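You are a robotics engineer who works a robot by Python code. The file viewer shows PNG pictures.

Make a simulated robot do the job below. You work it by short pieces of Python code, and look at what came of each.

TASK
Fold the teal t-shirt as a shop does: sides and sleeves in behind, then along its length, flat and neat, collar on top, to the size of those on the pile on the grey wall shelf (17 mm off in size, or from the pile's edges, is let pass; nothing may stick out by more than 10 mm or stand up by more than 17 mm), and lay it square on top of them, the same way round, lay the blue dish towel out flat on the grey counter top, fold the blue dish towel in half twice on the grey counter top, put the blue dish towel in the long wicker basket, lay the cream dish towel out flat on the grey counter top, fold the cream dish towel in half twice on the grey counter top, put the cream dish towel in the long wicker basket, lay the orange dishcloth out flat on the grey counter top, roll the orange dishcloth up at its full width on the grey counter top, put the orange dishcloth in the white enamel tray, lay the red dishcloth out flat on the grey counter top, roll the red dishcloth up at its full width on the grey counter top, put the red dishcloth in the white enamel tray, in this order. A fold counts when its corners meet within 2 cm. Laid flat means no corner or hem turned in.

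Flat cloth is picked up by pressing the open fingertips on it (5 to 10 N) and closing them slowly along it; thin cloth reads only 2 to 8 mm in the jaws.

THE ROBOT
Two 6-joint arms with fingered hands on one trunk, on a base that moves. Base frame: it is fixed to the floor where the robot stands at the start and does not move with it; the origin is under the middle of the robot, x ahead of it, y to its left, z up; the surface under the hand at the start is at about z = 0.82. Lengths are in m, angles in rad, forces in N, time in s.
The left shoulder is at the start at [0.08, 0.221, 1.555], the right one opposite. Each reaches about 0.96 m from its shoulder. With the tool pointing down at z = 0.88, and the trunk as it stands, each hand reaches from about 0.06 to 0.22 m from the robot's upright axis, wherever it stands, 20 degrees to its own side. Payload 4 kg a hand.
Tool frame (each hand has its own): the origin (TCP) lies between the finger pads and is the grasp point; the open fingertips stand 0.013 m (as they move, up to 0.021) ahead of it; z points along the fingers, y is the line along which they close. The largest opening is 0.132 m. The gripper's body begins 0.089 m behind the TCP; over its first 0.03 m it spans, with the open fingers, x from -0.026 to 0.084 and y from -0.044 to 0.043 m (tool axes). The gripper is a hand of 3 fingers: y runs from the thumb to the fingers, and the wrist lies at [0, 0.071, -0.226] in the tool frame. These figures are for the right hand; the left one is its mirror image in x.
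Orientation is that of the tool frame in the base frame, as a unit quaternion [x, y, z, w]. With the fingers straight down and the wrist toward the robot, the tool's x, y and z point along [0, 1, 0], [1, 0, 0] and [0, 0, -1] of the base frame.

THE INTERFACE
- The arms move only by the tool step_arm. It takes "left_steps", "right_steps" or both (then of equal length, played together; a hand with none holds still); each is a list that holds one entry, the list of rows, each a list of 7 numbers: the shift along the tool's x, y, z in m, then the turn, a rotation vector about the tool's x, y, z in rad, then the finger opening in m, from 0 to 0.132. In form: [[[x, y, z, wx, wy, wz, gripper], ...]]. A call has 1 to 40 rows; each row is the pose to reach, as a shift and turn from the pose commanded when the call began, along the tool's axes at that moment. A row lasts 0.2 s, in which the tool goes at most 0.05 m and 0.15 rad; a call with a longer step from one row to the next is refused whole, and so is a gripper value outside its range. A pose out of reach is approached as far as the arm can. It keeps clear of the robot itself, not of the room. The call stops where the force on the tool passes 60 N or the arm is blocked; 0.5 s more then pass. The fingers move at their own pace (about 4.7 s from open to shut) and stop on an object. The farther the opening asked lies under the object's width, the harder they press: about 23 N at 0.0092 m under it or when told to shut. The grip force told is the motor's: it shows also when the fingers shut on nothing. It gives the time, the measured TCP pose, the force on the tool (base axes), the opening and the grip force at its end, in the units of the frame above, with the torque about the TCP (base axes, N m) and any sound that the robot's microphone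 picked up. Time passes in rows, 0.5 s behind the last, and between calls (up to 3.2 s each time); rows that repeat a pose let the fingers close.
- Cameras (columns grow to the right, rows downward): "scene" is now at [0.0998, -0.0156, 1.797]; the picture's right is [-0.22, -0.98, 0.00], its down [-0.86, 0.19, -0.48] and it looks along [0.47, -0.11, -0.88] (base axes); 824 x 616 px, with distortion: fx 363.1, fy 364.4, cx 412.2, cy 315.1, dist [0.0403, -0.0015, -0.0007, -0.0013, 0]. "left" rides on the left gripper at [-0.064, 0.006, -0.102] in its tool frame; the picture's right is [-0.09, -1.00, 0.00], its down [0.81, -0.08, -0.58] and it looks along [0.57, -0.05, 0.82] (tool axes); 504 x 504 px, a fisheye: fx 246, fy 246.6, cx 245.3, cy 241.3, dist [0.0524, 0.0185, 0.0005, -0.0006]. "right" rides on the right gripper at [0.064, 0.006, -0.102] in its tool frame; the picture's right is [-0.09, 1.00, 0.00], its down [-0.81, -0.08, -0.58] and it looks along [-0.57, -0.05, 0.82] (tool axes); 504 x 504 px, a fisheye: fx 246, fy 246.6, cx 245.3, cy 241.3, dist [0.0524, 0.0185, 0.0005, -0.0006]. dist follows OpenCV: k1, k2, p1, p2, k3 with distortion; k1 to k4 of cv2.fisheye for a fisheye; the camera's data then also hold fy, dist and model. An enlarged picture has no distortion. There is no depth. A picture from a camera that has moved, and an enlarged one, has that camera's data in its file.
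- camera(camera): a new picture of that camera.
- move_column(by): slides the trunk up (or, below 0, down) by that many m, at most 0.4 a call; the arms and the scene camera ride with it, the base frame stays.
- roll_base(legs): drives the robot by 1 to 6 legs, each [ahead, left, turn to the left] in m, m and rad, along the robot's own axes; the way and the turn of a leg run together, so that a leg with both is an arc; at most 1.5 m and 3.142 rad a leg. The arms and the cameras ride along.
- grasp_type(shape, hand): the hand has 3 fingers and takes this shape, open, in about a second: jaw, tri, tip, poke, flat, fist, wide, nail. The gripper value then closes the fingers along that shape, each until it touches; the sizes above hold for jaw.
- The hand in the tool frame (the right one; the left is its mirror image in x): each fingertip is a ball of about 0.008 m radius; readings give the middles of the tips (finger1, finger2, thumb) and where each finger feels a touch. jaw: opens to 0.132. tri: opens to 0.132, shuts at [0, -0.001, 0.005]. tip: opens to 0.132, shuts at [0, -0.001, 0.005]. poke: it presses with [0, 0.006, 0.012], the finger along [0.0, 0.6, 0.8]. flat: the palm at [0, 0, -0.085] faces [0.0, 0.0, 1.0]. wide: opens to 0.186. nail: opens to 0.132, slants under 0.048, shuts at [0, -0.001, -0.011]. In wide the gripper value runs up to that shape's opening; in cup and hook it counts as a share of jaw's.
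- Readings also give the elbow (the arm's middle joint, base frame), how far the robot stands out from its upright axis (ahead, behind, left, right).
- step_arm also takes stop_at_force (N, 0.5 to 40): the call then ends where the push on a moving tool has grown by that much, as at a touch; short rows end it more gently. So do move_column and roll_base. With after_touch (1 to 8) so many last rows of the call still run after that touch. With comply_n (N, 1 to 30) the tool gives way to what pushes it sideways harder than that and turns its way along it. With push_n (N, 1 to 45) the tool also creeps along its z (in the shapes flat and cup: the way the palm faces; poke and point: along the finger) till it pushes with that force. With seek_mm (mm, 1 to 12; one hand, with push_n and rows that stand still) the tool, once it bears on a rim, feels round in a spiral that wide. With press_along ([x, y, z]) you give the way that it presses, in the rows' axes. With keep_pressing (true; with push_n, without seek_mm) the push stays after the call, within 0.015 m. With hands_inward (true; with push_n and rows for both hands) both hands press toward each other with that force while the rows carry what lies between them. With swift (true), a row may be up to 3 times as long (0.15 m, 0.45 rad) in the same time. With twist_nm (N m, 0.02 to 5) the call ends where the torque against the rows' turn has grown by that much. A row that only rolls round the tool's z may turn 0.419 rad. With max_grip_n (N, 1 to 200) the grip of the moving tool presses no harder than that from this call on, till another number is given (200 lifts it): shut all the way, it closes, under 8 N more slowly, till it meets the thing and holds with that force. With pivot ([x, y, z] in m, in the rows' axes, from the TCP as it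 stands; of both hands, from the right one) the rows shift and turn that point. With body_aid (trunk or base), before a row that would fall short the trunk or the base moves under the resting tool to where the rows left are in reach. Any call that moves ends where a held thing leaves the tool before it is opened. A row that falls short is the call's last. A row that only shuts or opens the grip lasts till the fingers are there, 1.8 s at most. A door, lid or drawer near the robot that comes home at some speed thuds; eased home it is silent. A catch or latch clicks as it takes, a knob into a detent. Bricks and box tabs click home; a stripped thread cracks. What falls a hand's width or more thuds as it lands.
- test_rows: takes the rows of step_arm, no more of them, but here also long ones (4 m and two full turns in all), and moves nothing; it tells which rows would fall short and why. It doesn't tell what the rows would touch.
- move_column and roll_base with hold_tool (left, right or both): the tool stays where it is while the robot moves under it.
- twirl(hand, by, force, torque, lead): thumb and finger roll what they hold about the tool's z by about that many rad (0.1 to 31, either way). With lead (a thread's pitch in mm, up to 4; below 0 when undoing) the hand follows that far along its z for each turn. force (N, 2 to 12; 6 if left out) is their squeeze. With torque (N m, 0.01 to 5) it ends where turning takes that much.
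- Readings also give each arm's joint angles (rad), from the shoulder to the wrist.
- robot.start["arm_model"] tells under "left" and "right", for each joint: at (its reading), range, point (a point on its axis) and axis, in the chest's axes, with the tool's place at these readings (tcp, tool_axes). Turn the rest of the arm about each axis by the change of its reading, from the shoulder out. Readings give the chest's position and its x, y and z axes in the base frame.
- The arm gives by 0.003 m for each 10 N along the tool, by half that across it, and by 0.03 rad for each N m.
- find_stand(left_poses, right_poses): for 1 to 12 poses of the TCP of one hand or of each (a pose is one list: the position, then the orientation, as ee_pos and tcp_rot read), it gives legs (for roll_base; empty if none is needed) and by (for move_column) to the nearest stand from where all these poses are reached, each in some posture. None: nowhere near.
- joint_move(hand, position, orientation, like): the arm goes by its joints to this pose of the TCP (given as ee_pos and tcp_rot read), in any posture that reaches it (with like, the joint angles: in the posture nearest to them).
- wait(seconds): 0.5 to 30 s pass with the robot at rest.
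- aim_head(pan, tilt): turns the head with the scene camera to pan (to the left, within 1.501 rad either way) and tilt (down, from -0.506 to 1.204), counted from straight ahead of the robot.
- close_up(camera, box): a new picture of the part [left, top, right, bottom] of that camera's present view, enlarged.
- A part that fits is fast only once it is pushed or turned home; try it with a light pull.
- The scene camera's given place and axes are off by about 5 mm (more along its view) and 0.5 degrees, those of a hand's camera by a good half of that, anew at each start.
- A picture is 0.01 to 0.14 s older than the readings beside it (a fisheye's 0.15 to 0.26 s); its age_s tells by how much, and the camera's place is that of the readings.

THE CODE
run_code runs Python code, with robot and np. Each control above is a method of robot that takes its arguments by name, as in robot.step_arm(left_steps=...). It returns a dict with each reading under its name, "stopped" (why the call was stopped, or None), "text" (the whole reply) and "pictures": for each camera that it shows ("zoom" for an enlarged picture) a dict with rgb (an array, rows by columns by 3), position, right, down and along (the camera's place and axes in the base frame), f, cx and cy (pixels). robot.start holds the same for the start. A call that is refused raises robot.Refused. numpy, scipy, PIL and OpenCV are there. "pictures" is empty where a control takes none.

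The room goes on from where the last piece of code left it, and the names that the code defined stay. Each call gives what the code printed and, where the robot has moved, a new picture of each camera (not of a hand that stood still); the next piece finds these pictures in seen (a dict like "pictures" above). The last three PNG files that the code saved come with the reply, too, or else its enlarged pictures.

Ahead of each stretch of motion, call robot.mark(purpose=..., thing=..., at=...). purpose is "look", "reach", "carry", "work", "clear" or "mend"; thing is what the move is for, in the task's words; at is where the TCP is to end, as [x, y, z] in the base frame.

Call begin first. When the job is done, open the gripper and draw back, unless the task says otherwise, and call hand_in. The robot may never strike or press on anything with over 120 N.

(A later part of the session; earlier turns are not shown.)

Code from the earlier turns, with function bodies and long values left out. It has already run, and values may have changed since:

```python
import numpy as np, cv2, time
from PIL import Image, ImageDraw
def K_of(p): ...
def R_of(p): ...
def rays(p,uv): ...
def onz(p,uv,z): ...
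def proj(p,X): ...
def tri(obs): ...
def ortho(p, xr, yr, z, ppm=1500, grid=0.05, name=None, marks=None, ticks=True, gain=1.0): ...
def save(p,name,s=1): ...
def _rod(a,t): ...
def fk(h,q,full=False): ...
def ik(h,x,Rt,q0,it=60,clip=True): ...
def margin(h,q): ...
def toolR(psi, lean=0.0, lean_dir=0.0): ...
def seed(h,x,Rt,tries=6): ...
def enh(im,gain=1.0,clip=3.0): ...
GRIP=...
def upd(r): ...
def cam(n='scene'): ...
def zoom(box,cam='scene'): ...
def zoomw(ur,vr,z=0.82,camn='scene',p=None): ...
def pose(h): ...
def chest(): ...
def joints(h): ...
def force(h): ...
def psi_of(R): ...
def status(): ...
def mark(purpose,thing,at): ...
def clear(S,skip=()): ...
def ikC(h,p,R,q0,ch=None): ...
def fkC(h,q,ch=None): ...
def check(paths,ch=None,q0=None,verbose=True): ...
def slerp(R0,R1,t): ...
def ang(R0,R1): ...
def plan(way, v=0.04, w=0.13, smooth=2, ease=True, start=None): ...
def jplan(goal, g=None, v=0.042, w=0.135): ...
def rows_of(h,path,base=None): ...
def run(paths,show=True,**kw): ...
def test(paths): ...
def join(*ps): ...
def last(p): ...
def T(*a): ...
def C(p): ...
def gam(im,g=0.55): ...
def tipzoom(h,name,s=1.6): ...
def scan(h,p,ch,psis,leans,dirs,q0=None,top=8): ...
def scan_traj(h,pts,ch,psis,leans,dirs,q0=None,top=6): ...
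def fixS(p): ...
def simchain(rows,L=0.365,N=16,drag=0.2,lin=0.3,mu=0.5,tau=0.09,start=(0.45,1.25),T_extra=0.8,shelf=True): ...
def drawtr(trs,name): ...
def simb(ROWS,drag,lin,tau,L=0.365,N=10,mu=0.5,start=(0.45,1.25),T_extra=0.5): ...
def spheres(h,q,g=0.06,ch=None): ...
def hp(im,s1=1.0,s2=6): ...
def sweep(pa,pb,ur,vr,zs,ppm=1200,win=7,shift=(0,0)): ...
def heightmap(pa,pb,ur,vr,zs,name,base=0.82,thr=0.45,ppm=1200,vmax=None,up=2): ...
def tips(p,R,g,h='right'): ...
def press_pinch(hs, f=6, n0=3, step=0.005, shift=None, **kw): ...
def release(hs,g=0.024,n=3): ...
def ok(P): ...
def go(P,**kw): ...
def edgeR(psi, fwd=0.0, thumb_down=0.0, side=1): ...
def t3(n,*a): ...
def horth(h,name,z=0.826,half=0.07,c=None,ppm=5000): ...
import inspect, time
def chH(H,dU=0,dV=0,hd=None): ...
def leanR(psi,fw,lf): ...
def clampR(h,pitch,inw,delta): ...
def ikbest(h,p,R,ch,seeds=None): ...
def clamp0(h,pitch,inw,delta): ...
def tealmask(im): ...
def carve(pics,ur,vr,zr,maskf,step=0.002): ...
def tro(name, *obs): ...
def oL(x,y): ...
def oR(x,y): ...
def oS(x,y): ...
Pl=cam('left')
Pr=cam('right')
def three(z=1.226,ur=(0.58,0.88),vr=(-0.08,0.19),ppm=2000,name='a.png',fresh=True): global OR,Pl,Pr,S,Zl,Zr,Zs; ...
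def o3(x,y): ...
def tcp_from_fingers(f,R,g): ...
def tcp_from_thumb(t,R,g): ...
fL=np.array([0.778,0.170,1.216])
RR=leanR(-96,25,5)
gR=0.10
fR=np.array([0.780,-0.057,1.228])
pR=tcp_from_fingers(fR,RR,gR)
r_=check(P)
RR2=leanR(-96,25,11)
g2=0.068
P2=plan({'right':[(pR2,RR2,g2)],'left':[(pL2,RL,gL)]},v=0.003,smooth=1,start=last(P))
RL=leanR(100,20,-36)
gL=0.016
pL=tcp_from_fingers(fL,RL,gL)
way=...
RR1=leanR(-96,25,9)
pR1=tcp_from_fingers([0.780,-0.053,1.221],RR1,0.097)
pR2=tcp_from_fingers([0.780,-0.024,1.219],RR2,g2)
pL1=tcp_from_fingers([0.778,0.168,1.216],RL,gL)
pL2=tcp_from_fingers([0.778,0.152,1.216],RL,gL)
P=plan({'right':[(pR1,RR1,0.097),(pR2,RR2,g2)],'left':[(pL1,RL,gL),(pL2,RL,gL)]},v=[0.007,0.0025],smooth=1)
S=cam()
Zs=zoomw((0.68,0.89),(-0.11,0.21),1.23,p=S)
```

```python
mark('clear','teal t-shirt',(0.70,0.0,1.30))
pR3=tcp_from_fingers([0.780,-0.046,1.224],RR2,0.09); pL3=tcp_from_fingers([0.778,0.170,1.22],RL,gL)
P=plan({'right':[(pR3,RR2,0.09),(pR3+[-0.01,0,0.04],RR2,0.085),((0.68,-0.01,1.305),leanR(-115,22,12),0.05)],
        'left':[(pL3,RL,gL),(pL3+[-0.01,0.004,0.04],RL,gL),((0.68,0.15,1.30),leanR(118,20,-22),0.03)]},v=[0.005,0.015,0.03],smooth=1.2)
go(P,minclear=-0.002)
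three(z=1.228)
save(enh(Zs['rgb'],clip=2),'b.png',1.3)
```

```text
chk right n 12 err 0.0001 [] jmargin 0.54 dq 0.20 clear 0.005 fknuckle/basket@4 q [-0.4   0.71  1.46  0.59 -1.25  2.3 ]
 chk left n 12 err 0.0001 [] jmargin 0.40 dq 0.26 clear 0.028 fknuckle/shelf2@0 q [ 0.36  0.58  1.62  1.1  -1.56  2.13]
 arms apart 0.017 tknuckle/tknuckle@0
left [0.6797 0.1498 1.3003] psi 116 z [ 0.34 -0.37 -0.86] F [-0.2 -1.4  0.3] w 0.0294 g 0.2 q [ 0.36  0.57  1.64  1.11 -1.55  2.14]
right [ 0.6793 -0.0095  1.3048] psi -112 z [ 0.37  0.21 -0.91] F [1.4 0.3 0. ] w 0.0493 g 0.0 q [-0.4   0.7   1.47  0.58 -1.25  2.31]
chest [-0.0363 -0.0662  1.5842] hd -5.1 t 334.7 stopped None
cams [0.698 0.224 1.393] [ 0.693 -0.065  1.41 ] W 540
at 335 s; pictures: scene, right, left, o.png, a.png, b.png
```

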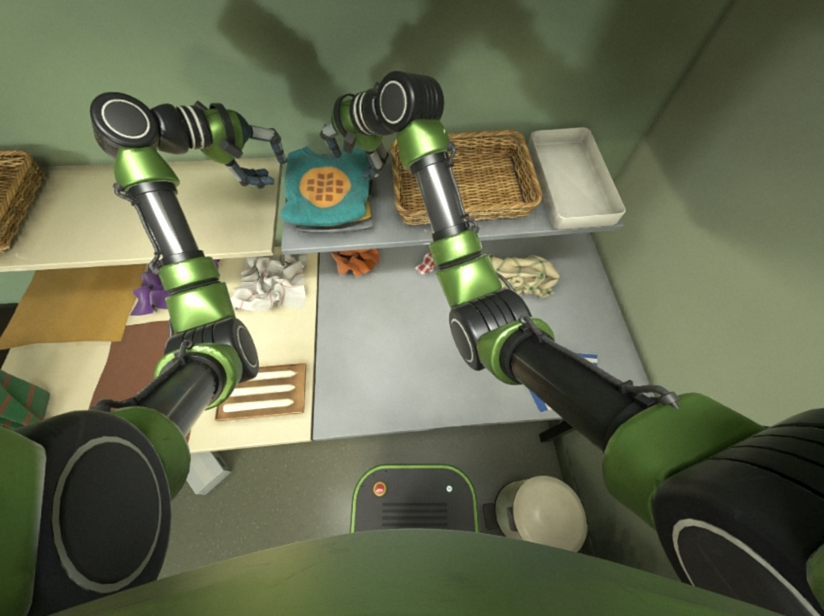

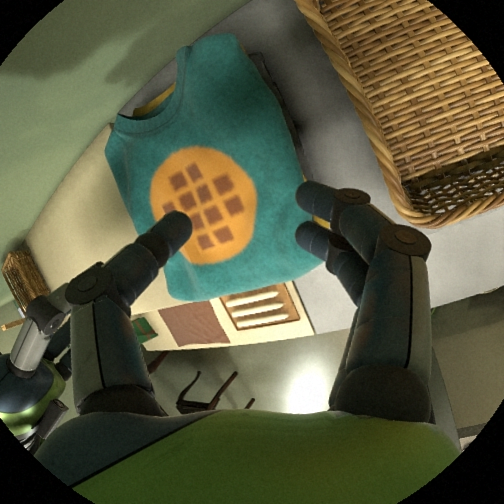

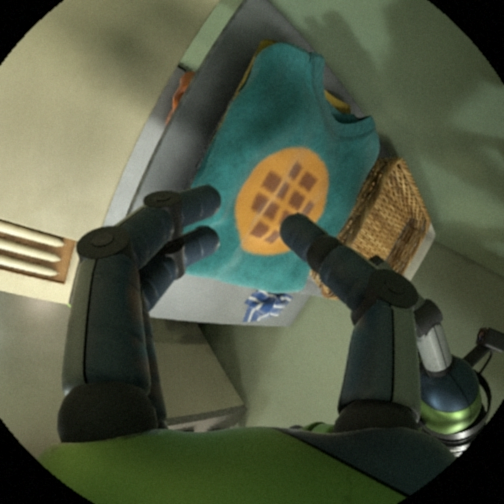

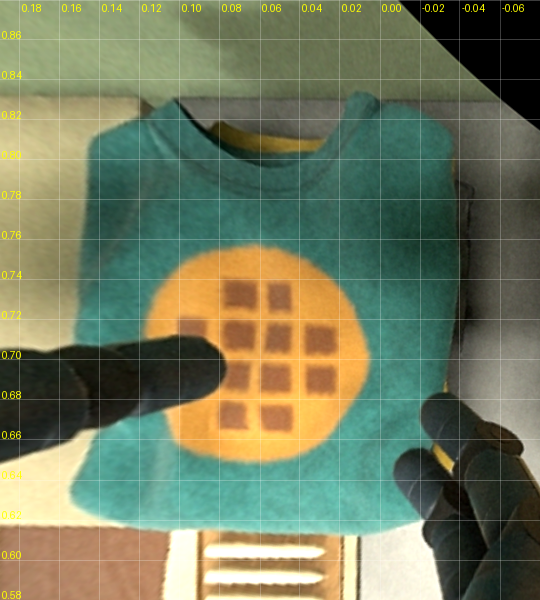

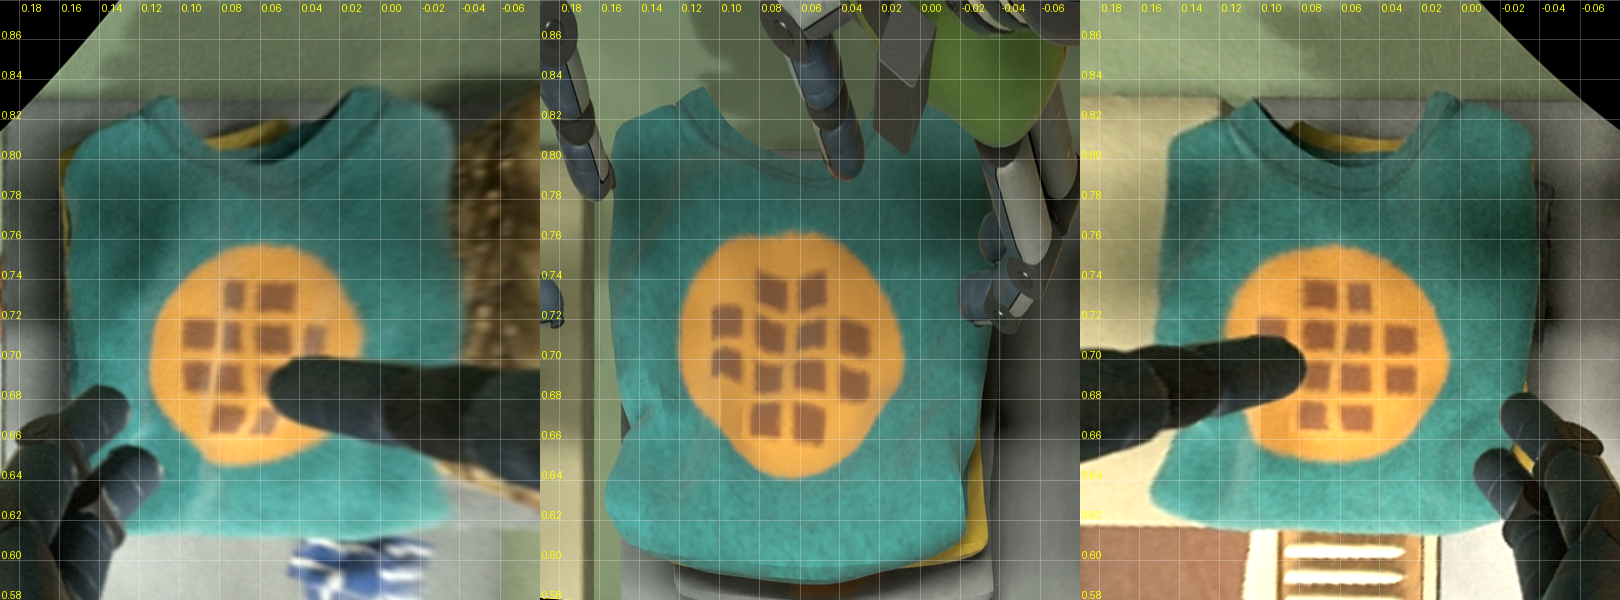

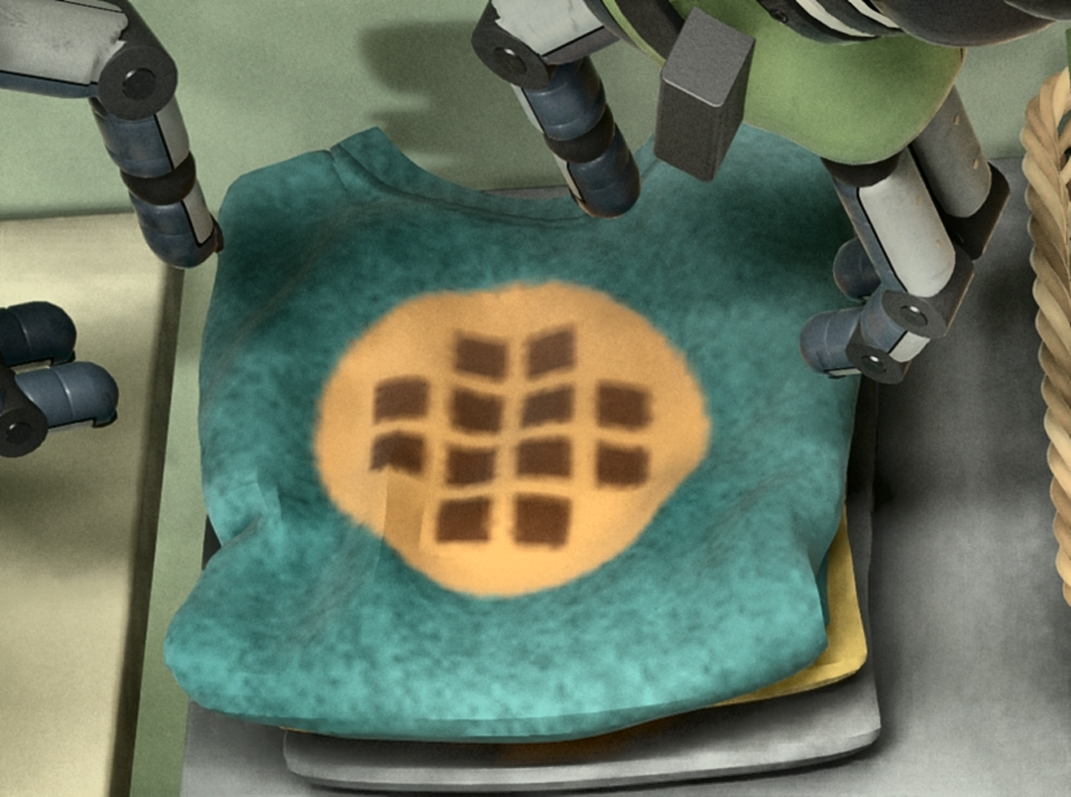

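```python
mark('work','teal t-shirt',(0.73,0.013,1.232))
Uq=0.728
RR=leanR(-96,20,8); RR2=leanR(-96,20,12); RL=leanR(100,16,-36)
a0=tcp_from_fingers([Uq,-0.051,1.222],RR,0.097); a1=tcp_from_fingers([Uq,-0.024,1.218],RR2,0.072); a2=tcp_from_fingers([Uq,-0.044,1.223],RR2,0.09)
b0=tcp_from_fingers([Uq-0.005,0.170,1.216],RL,gL); b1=tcp_from_fingers([Uq-0.005,0.146,1.216],RL,gL); b2=tcp_from_fingers([Uq-0.005,0.172,1.219],RL,gL)
P=plan({'right':[(a0+[-0.004,0,0.04],RR,0.097),(a0,RR,0.097),(a1,RR2,0.072),(a1,RR2,0.072),(a2,RR2,0.09),(a2+[-0.01,0,0.04],RR2,0.085)],
        'left':[(b0+[-0.004,0.022,0.04],RL,gL),(b0+[0,0.004,0],RL,gL),(b1,RL,gL),(b1+[0,-0.0005,0],RL,gL),(b2,RL,gL),(b2+[-0.02,0.016,0.02],RL,gL)]},v=[0.02,0.011,0.003,0.0003,0.005,0.015],smooth=1)
r_=check(P); print(ok(P))
```

```text
chk right n 28 err 0.0001 [] jmargin 0.70 dq 0.15 clear 0.002 fknuckle/basket@7 q [-0.38  0.89  1.07  0.76 -1.3   1.89]
 chk left n 28 err 0.0001 [] jmargin 0.29 dq 0.20 clear 0.028 fknuckle/shelf2@17 q [ 0.45  0.73  1.1   1.4  -1.72  1.66]
 arms apart 0.007 tknuckle/tknuckle@17
True
at 335 s; pictures: scene
```

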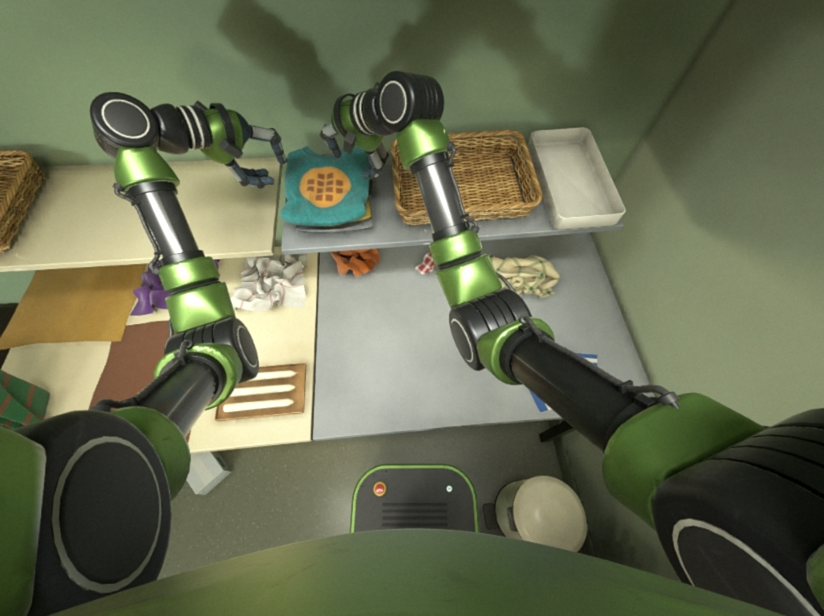

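```python
RF=clampR('right',42,27,34); gF=0.04
c0_=tcp_from_fingers([0.588,0.035,1.213],RF,gF); print([t.round(3) for t in tips(c0_,RF,gF)])
RL2=leanR(112,16,-34); d0=tcp_from_fingers([0.628,0.176,1.221],RL2,gL); print([t.round(3) for t in tips(d0,RL2,gL)])
Q=plan({'right':[((0.64,0.01,1.29),leanR(-118,30,18),0.055),(c0_+[-0.012,0,0.04],RF,gF),(c0_,RF,gF)],
        'left':[((0.67,0.19,1.26),RL2,gL),(d0+[0,0.012,0.008],RL2,gL),(d0,RL2,gL)]},v=[0.03,0.025,0.015],smooth=1.2,start=last(P))
PQ=join(P,Q); go(PQ,minclear=0.0)
three(z=1.228)
save(enh(Zs['rgb'],clip=2),'b.png',1.3)
```

```text
[array([0.596, 0.026, 1.214]), array([0.58 , 0.044, 1.212]), array([0.613, 0.063, 1.256])]
[array([0.617, 0.171, 1.221]), array([0.639, 0.181, 1.221]), array([0.637, 0.152, 1.242])]
 chk right n 39 err 0.0001 [] jmargin 0.38 dq 0.19 clear 0.002 fknuckle/basket@7 q [-0.54  0.25  1.74  0.58 -0.52  2.52]
 chk left n 39 err 0.0001 [] jmargin 0.29 dq 0.20 clear 0.028 fknuckle/shelf2@17 q [ 0.47  0.47  1.52  1.36 -1.64  1.95]
 arms apart 0.007 tknuckle/tknuckle@17
left [0.632  0.1673 1.2342] psi 111 z [ 0.26 -0.55 -0.79] F [-0.6 -1.5  0.2] w 0.0154 g 0.0 q [ 0.47  0.47  1.52  1.36 -1.65  1.95]
right [0.5982 0.0465 1.2371] psi -132 z [ 0.6   0.45 -0.66] F [1.  0.3 1.5] w 0.0403 g 0.1 q [-0.55  0.25  1.74  0.58 -0.52  2.52]
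chest [-0.0379 -0.0662  1.5842] hd -5.1 t 343.7 stopped None
cams [0.664 0.252 1.314] [ 0.577 -0.05   1.306] W 540
at 344 s; pictures: scene, right, left, o.png, a.png, b.png
```

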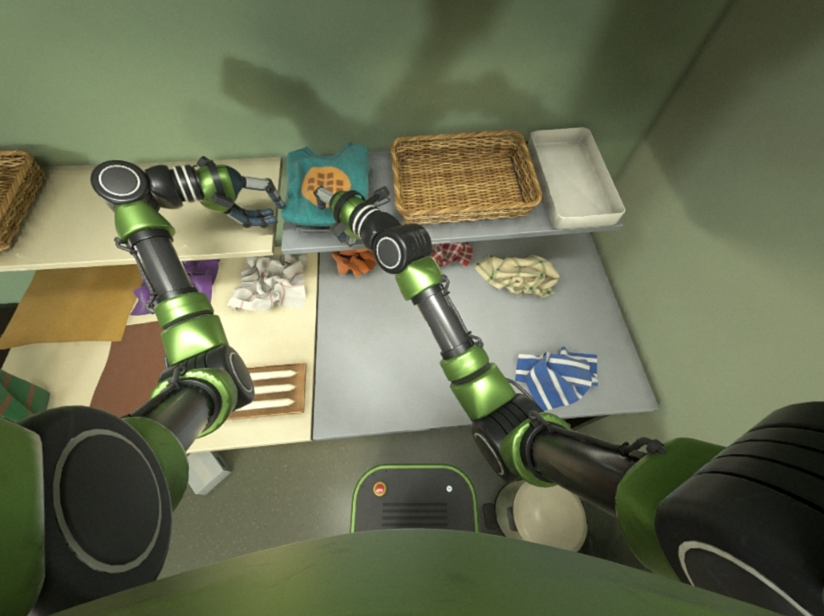

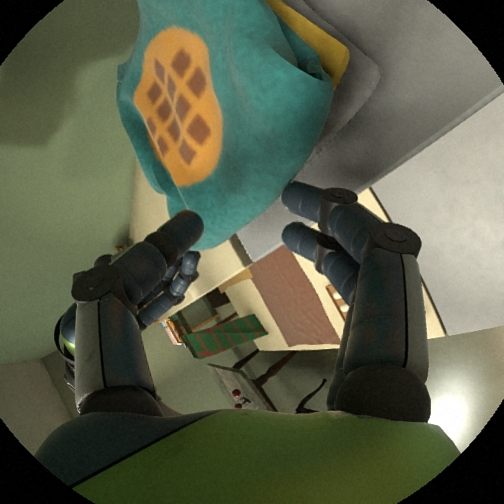

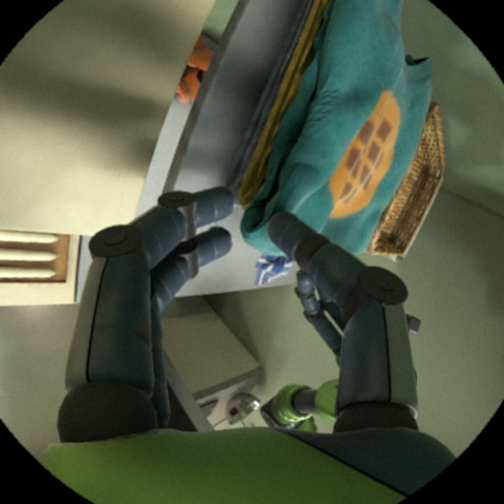

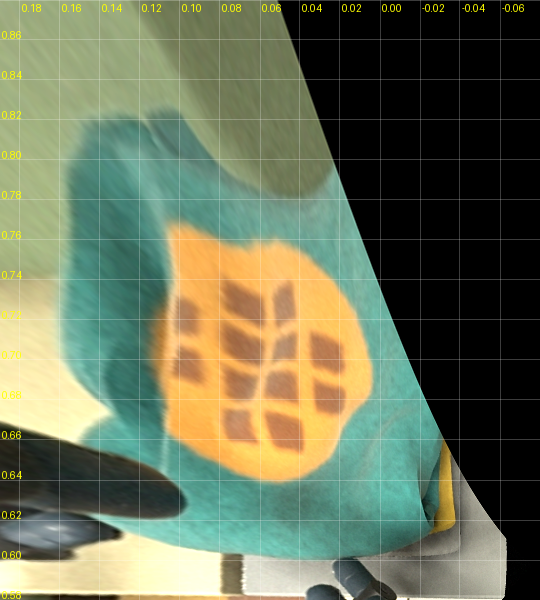

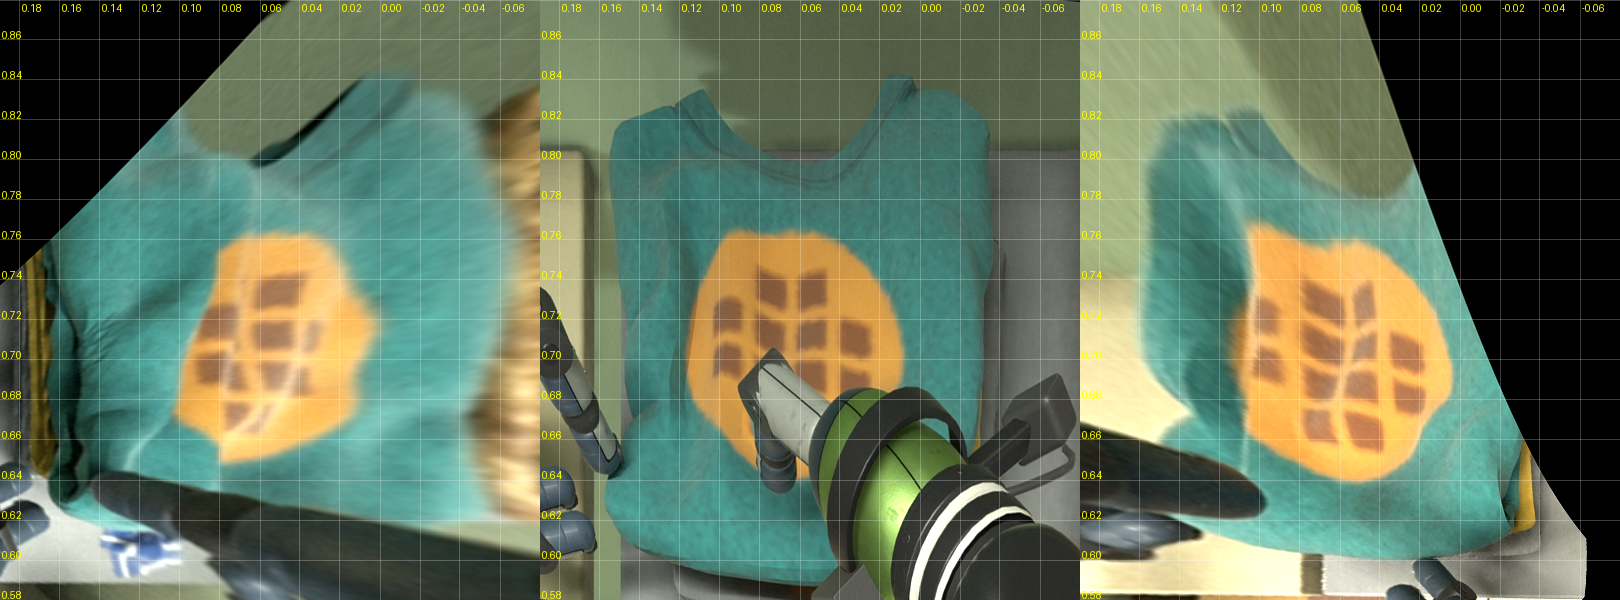

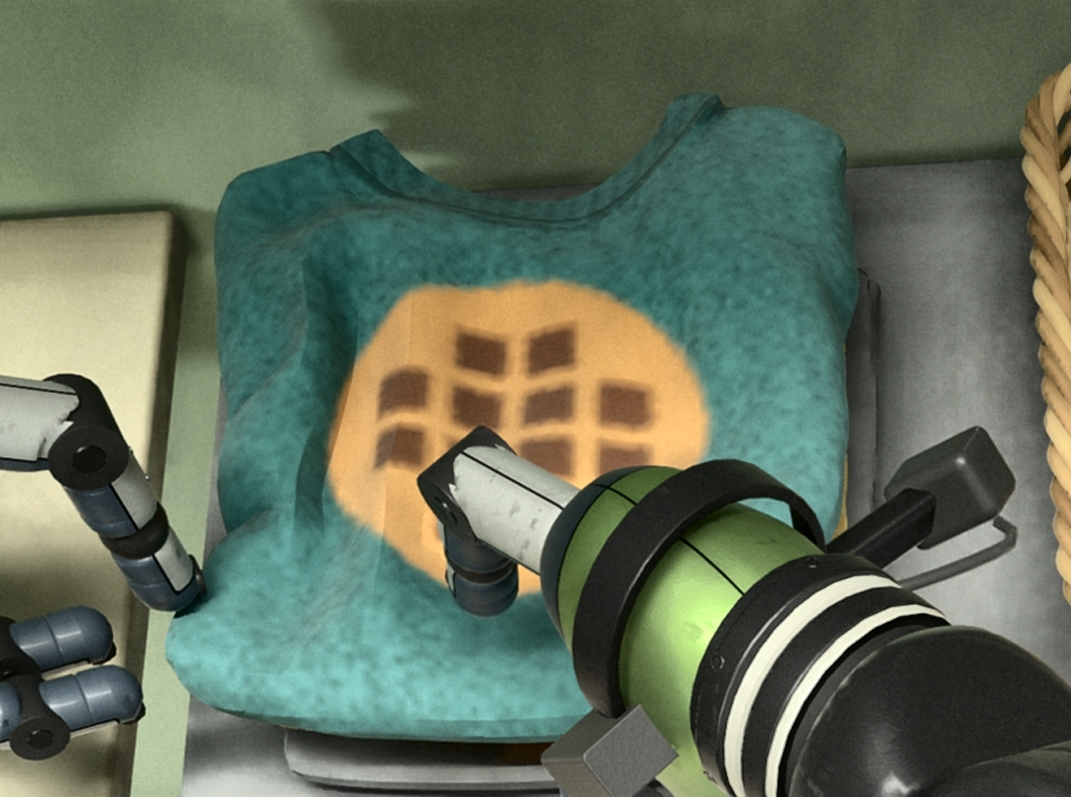

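```python
mark('work','teal t-shirt',(0.63,0.06,1.237))
c1=tcp_from_fingers([0.592,0.058,1.213],RF,gF); c2=tcp_from_fingers([0.620,0.058,1.214],RF,gF); c3=tcp_from_fingers([0.594,0.058,1.218],RF,gF)
d1=tcp_from_fingers([0.628,0.168,1.220],RL2,gL); d2=tcp_from_fingers([0.636,0.143,1.220],RL2,gL); d3=tcp_from_fingers([0.630,0.172,1.224],RL2,gL)
P=plan({'right':[(c1,RF,gF),(c2,RF,gF),(c2+[0.0004,0,0],RF,gF),(c3,RF,gF),(c3+[0.0,-0.02,0.055],leanR(-125,32,22),gF),((0.67,-0.01,1.305),leanR(-120,18,12),0.04)],
        'left':[(d1,RL2,gL),(d2,RL2,gL),(d2,RL2,gL),(d3,RL2,gL),(d3+[0.01,0,0.045],leanR(120,14,-26),gL),((0.70,0.135,1.30),leanR(140,6,-10),0.03)]},v=[0.01,0.004,0.0003,0.008,0.025,0.03],smooth=1)
go(P,minclear=0.0)
three(z=1.228)
save(enh(Zs['rgb'],clip=2),'b.png',1.3)
```

```text
chk right n 22 err 0.0001 [] jmargin 0.44 dq 0.18 clear 0.011 fknuckle/pile@10 q [-0.4   0.72  1.46  0.55 -1.27  2.44]
 chk left n 22 err 0.0001 [] jmargin 0.37 dq 0.14 clear 0.028 fknuckle/pile@10 q [ 0.21  0.72  1.51  0.64 -1.57  2.57]
 arms apart 0.001 tknuckle/tknuckle@10
left [0.7    0.1352 1.3003] psi 141 z [ 0.11 -0.17 -0.98] F [-0.3 -0.5  0.2] w 0.0293 g 0.0 q [ 0.22  0.71  1.53  0.65 -1.57  2.58]
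right [ 0.6699 -0.01    1.3053] psi -118 z [ 0.31  0.21 -0.93] F [1.5 0.7 0.4] w 0.0403 g 0.1 q [-0.41  0.71  1.48  0.54 -1.27  2.44]
chest [-0.0366 -0.0665  1.5842] hd -5.1 t 348.7 stopped None
cams [0.726 0.205 1.394] [ 0.688 -0.07   1.408] W 540
at 349 s; pictures: scene, right, left, o.png, a.png, b.png
```

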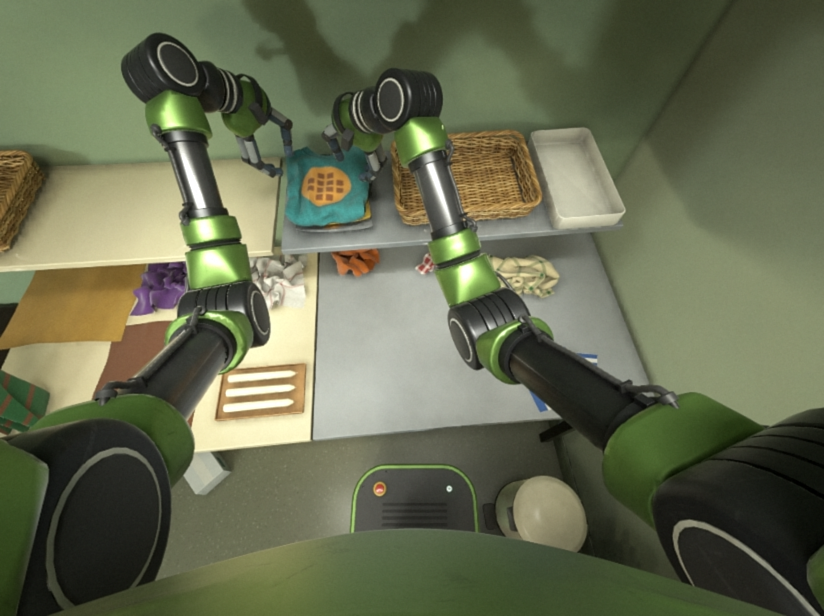

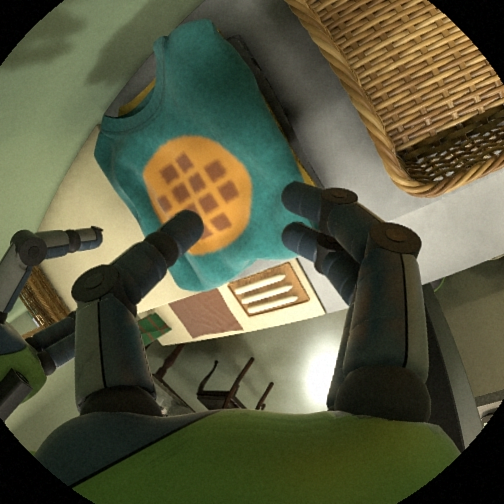

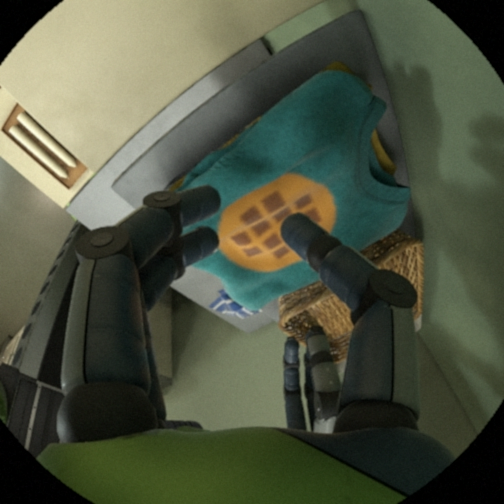

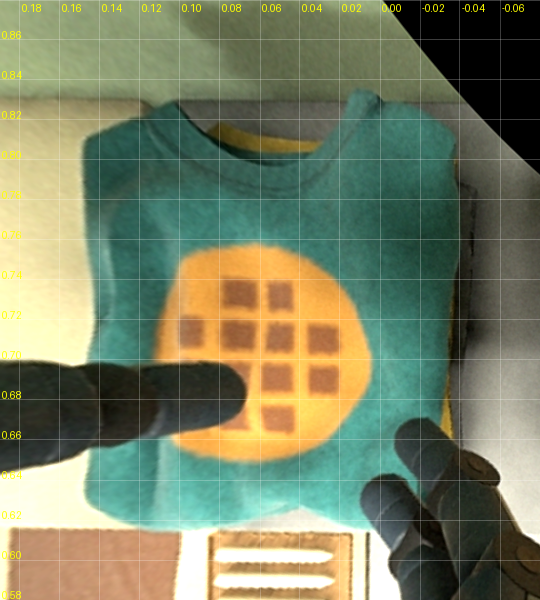

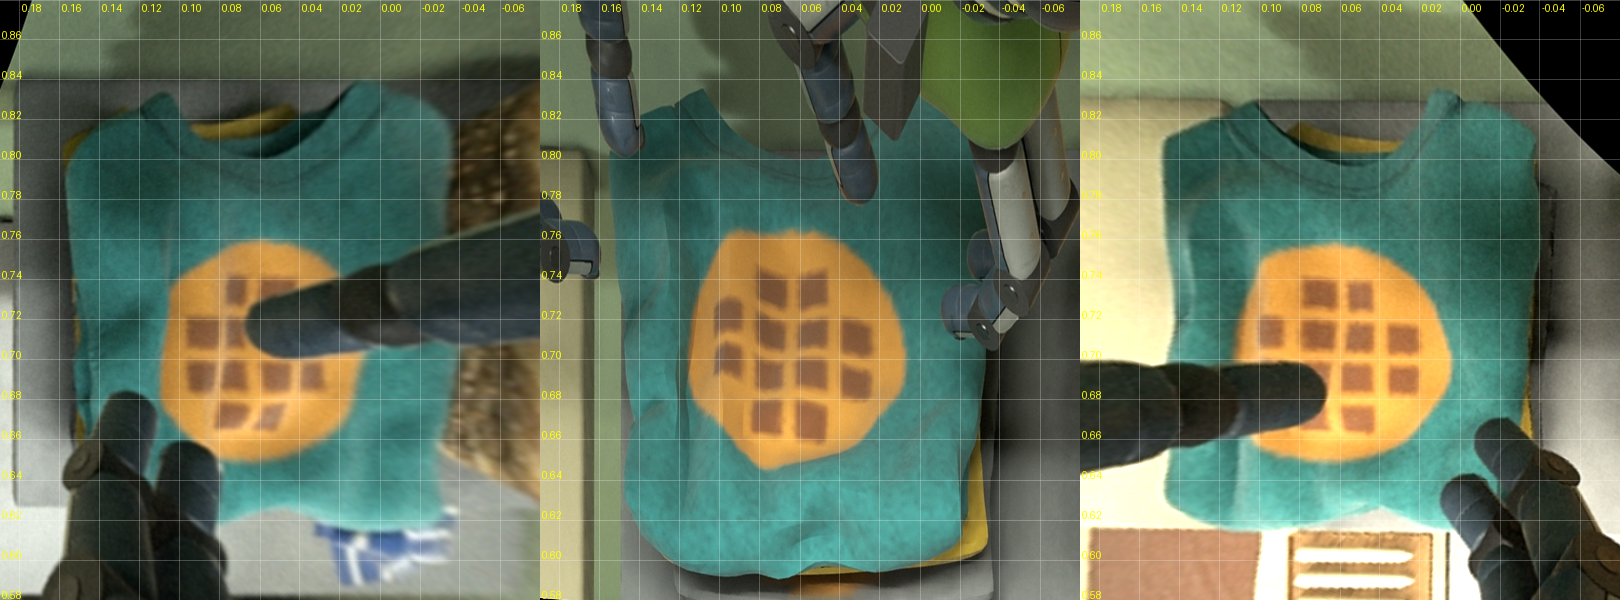

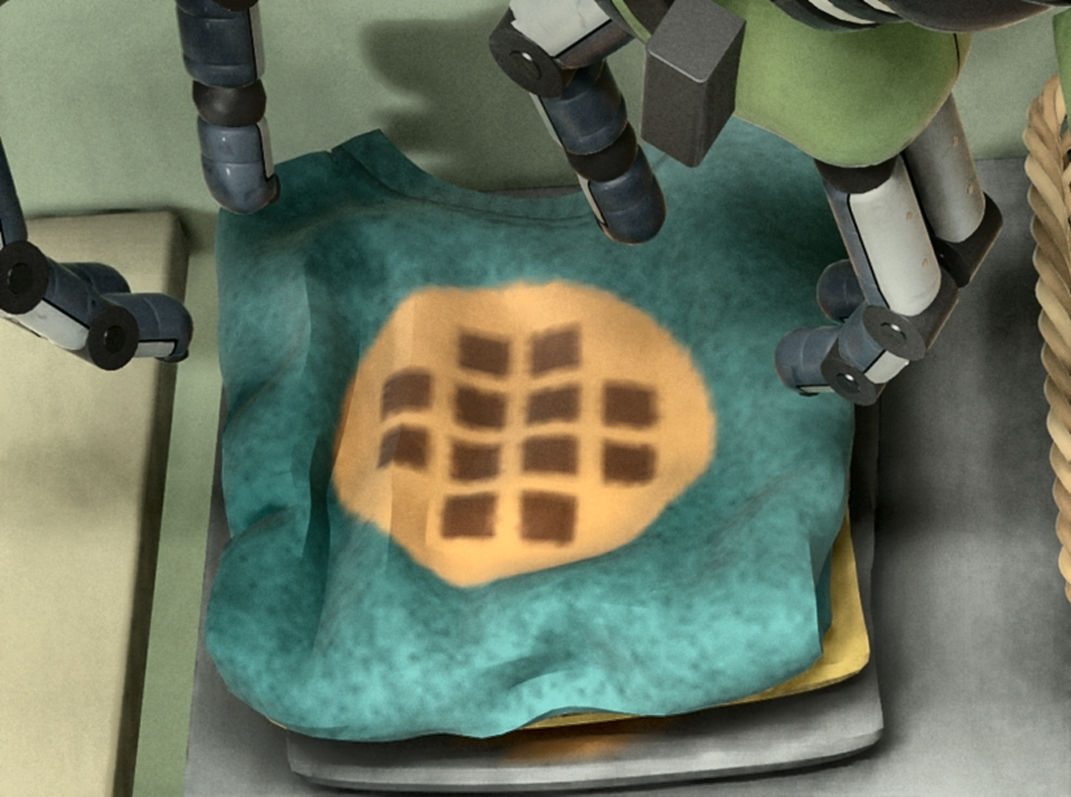

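```python
from scipy import ndimage as ndi
def tiles(camn,p,ur,vr,z,n=2):
    out=[]
    us=np.linspace(*ur,n+1); vs=np.linspace(*vr,n+1)
    for i in range(n):
        for j in range(n):
            try: out.append(zoomw((us[i]-0.012,us[i+1]+0.012),(vs[j]-0.012,vs[j+1]+0.012),z,camn,p))
            except Exception as e: pass
    return out
def warp(ps,U,V,z,shift=(0,0)):
    X=np.c_[(U+shift[0]).ravel(),(V+shift[1]).ravel(),np.broadcast_to(z,U.shape).ravel()]; acc=np.zeros(U.shape+(3,),np.float32); w=np.zeros(U.shape,np.float32)
    for p in ps:
        uv=proj(p,X).astype(np.float32); H_,W_=p['rgb'].shape[:2]; mx=uv[:,0].reshape(U.shape); my=uv[:,1].reshape(U.shape)
        if '_blur' not in p: p['_blur']=cv2.GaussianBlur(p['rgb'].astype(np.float32),(0,0),1.0)
        im=cv2.remap(p['_blur'],mx,my,cv2.INTER_LINEAR); k=np.clip(np.minimum(np.minimum(mx,W_-1-mx),np.minimum(my,H_-1-my))/20,0,1)
        acc+=im*k[...,None]; w+=k
    return acc/np.maximum(w,1e-6)[...,None],w>0.02
def ncc(a,b,s):
    G=lambda x:cv2.GaussianBlur(x,(0,0),s)
    return G(a*b)/np.sqrt((G(a*a)+1e-5)*(G(b*b)+1e-5))
def hp(im,s=2.5):
    g=np.log(im.mean(2)+8); return np.clip(g-cv2.GaussianBlur(g,(0,0),s),-0.08,0.08)
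def sgm(Cst,p1=0.04,p2=0.9):
    tot=np.zeros_like(Cst)
    for ax in (0,1):
        for rev in (False,True):
            A=np.moveaxis(Cst,ax,0); A=A[::-1] if rev else A; L=np.empty_like(A); L[0]=A[0]
            for i in range(1,len(A)):
                pr=L[i-1]; m=pr.min(-1,keepdims=True); b=np.minimum(pr,m+p2)
                for d in (1,2):
                    b[:,d:]=np.minimum(b[:,d:],pr[:,:-d]+p1*d*d); b[:,:-d]=np.minimum(b[:,:-d],pr[:,d:]+p1*d*d)
                L[i]=A[i]+b-m
            L=L[::-1] if rev else L; tot+=np.moveaxis(L,0,ax)
    return tot
def hmap(views,ur,vr,zs,maskf,ppm=1000,shifts=None,win=3.0):
    U,V=np.meshgrid(ur[1]-np.arange(int((ur[1]-ur[0])*ppm))/ppm,vr[1]-np.arange(int((vr[1]-vr[0])*ppm))/ppm,indexing='ij')
    shifts=shifts or [(0,0)]*len(views); Cst=[]
    for z in zs:
        W=[warp(v,U,V,z,s) for v,s in zip(views,shifts)]; Hs=[hp(w[0]) for w in W]; Ms=[w[1]&maskf(w[0].astype(np.uint8)) for w in W]; c=np.zeros(U.shape,np.float32)
        for i in range(len(W)):
            for j in range(i):
                m=(Ms[i]&Ms[j]).astype(np.float32); c-=ncc(Hs[i]*m,Hs[j]*m,win)*m
        Cst.append(c)
    Cst=np.stack(Cst,-1); T_=sgm(Cst); k=T_.argmin(-1); return U,V,zs[k],-np.take_along_axis(Cst,k[...,None],-1)[...,0]
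def shirtmask(im):
    hsv=cv2.cvtColor(im,cv2.COLOR_RGB2HSV); h,s=hsv[...,0],hsv[...,1]
    return ((h>=76)&(h<=97)&(s>85))|((h<=19)&(s>90))
ur,vr=(0.60,0.85),(-0.05,0.165)
views=[tiles('left',Pl,ur,vr,1.23),tiles('scene',S,ur,vr,1.23),tiles('right',Pr,ur,vr,1.23)]
t0=time.time(); zs=np.arange(1.205,1.265,0.001)
# calibrate small offsets on the print
def score(sh):
    U,V,Z,c=hmap(views,(0.70,0.79),(0.02,0.10),np.arange(1.215,1.245,0.001),shirtmask,ppm=1000,shifts=sh); return c.mean(),np.median(Z)
best=None
for dl in ((0,0),(0.002,0),(-0.002,0),(0.004,0)):
    for ds in ((0,0),(0,0.002),(0,0.004),(0,-0.002)):
        sc=score([dl,ds,(0,0)]); 
        if best is None or sc[0]>best[0][0]: best=(sc,dl,ds)
print(best,time.time()-t0)
```

```text
((np.float32(1.231673), np.float64(1.2309999999999983)), (0.002, 0), (0, 0.004)) 3.7221083641052246
at 349 s; pictures: 526_zoom.png, 527_zoom.png, 528_zoom.png
```

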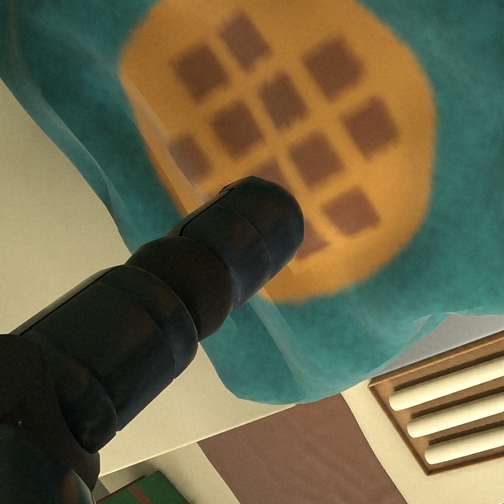

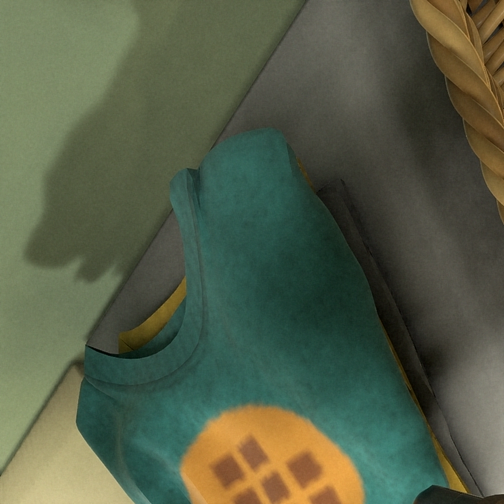

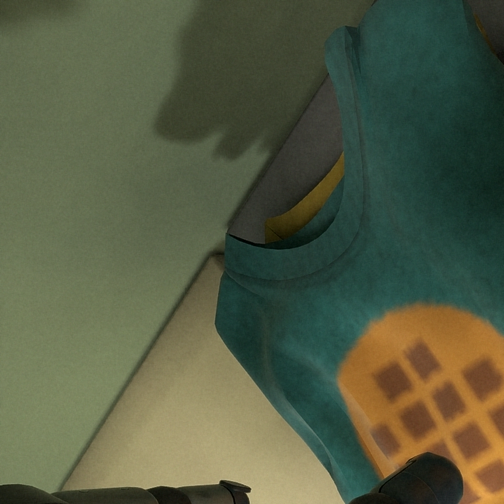

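```python
from scipy.optimize import minimize
def fit_shifts(x0=(0.002,0,0.004)):
    f=lambda x:-score([(x[0],0),(x[1],x[2]),(0,0)])[0]
    r=minimize(f,np.array(x0),method='Nelder-Mead',options=dict(initial_simplex=np.array(x0)+np.r_[np.zeros((1,3)),np.eye(3)*0.0015],maxfev=50,xatol=2e-4))
    x=r.x; print(x,-r.fun); return [(x[0],0),(x[1],x[2]),(0,0)]
SH=fit_shifts()
def showh(views,ur,vr,zs,maskf,shifts,name,base=1.202,thr=0.25,up=4):
    U,V,Z,c=hmap(views,ur,vr,zs,maskf,shifts=shifts)
    ok_=cv2.GaussianBlur(c,(0,0),2)>thr
    col=cv2.applyColorMap((np.clip((Z-zs[0])/(zs[-1]-zs[0]),0,1)*255).astype(np.uint8),cv2.COLORMAP_TURBO)[...,::-1].copy(); col[~ok_]=128
    im,_=warp(views[1],U,V,Z,shifts[1]); I=Image.fromarray(cv2.resize(np.concatenate([gam(im.astype(np.uint8),0.8),col],1),None,fx=up,fy=up,interpolation=cv2.INTER_NEAREST)); D=ImageDraw.Draw(I); W=col.shape[1]*up
    for i in range(5,Z.shape[0],10):
        for j in range(5,Z.shape[1],10):
            if ok_[i,j]: D.text((W+j*up-5,i*up-5),'%d'%round((Z[i,j]-base)*1000),fill=(0,0,0))
    for x in np.arange(np.ceil(ur[0]/.02)*.02,ur[1],.02): D.text((W+1,(ur[1]-x)*1000*up-5),'-%.2f'%x,fill=(255,255,0))
    for y in np.arange(np.ceil(vr[0]/.02)*.02,vr[1],.02): D.text((W+(vr[1]-y)*1000*up,1),'|%.2f'%y,fill=(255,255,0))
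    I.save(name); print('pct',np.round((np.percentile(Z[ok_],[5,25,50,75,95,99])-base)*1000)); return U,V,Z,ok_
_=showh(views,ur,vr,zs,shirtmask,SH,'a.png')
```

```text
[0.003  0.0051 0.0038] 1.6832839250564575
pct [ 6. 21. 27. 35. 54. 61.]
at 349 s; pictures: a.png
```

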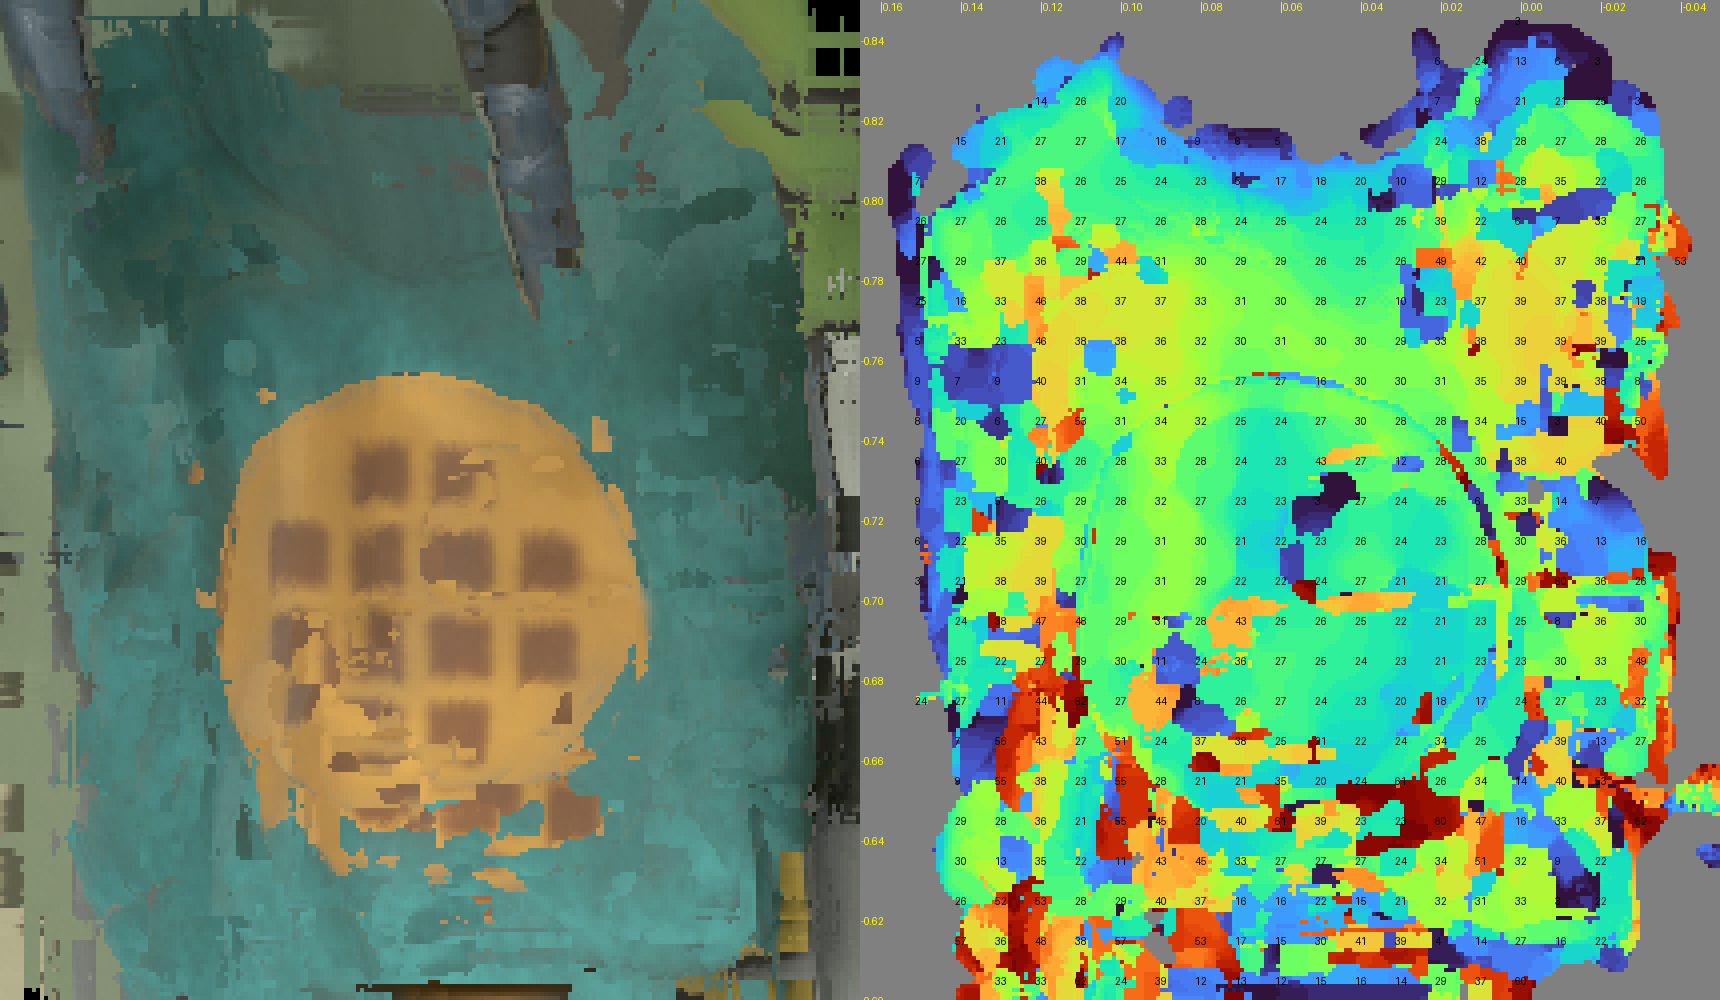

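```python
mark('work','teal t-shirt',(0.762,0.115,1.228))
RA=leanR(150,12,-6); RB=leanR(-132,20,8)
P=plan({'left':[((0.755,0.118,1.27),RA,0.028),((0.762,0.114,1.231),RA,0.028)],'right':[((0.748,0.0,1.27),RB,0.022),((0.760,0.002,1.232),RB,0.022)]},v=[0.025,0.012],smooth=1.2)
go(P,show=False)
run({h:[(*pose(h),GRIP[h])]*6 for h in P},push_n=6)
RA2=leanR(150,2,-6); RB2=leanR(-130,8,8)
P=plan({'left':[((0.757,0.116,1.262),RA,0.028),((0.675,0.118,1.268),RA2,0.03),((0.668,0.115,1.231),RA2,0.03)],
        'right':[((0.752,0.0,1.264),RB,0.022),((0.70,-0.005,1.285),RB2,0.03),((0.67,-0.012,1.305),RB2,0.04)]},v=[0.02,0.03,0.012],smooth=1.2)
go(P,show=False)
run({'left':[(*pose('left'),GRIP['left'])]*6},push_n=6)
mark('clear','teal t-shirt',(0.68,0.15,1.30))
go(plan({'left':[((0.668,0.117,1.262),RA2,0.03),((0.67,0.15,1.305),leanR(128,10,-16),0.04)]},v=0.025,smooth=1.2),show=False)
three(z=1.228)
views=[tiles('left',Pl,ur,vr,1.23),tiles('scene',S,ur,vr,1.23),tiles('right',Pr,ur,vr,1.23)]
SH=fit_shifts((0.003,0.005,0.004)); _=showh(views,ur,vr,zs,shirtmask,SH,'b.png'); save(enh(Zs['rgb'],clip=2),'c.png',1.3)
```

```text
chk left n 8 err 0.0000 [] jmargin 0.38 dq 0.08 clear 0.029 fknuckle/pile@7 q [ 0.13  0.7   1.31  0.47 -1.2   2.59]
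 chk right n 8 err 0.0001 [] jmargin 0.50 dq 0.12 clear 0.022 fknuckle/basket@7 q [-0.42  0.89  0.92  0.45 -0.84  2.44]
 arms apart 0.029 tknuckle/tknuckle@7
left [0.762  0.1138 1.229 ] psi 150 z [ 0.2  -0.1  -0.97] F [-0.6 -0.3  5.3] w 0.0274 g 0.0 q [ 0.13  0.7   1.31  0.47 -1.2   2.58]
right [0.761  0.0018 1.2293] psi -130 z [ 0.34  0.13 -0.93] F [-1.4 -0.3  4.6] w 0.023 g 0.1 q [-0.42  0.89  0.91  0.45 -0.84  2.44]
chest [-0.0383 -0.0671  1.5843] hd -5.1 t 352.7 stopped None
 chk left n 9 err 0.0000 [] jmargin 0.27 dq 0.11 clear 0.035 fknuckle/pile@0 q [ 0.14  0.58  1.58  0.44 -1.5   2.72]
 chk right n 9 err 0.0000 [] jmargin 0.33 dq 0.11 clear 0.022 fknuckle/basket@0 q [-0.42  0.83  1.32  0.42 -1.34  2.67]
 arms apart 0.029 tknuckle/tknuckle@0
left [0.6691 0.1148 1.2264] psi 150 z [ 0.03 -0.1  -0.99] F [-0.5  1.2  4.8] w 0.0291 g 0.0 q [ 0.14  0.57  1.59  0.44 -1.49  2.72]
right [ 0.6702 -0.0113  1.303 ] psi -130 z [ 0.14  0.14 -0.98] F [ 1.5  0.7 -0.2] w 0.0397 g 0.0 q [-0.42  0.81  1.35  0.41 -1.35  2.68]
chest [-0.0371 -0.0664  1.5843] hd -5.1 t 356.9 stopped None
 chk left n 7 err 0.0001 [] jmargin 0.27 dq 0.12 clear 0.042 fknuckle/pile@0 q [ 0.31  0.65  1.61  0.9  -1.63  2.4 ]
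 arms apart 0.043 palm/tknuckle@0
cams [0.7   0.221 1.395] [ 0.7   -0.072  1.402] W 540
[0.0032 0.0019 0.0062] 1.978143334388733
pct [ 5. 18. 27. 34. 56. 61.]
at 359 s; pictures: scene, right, left, a.png, b.png, c.png
```

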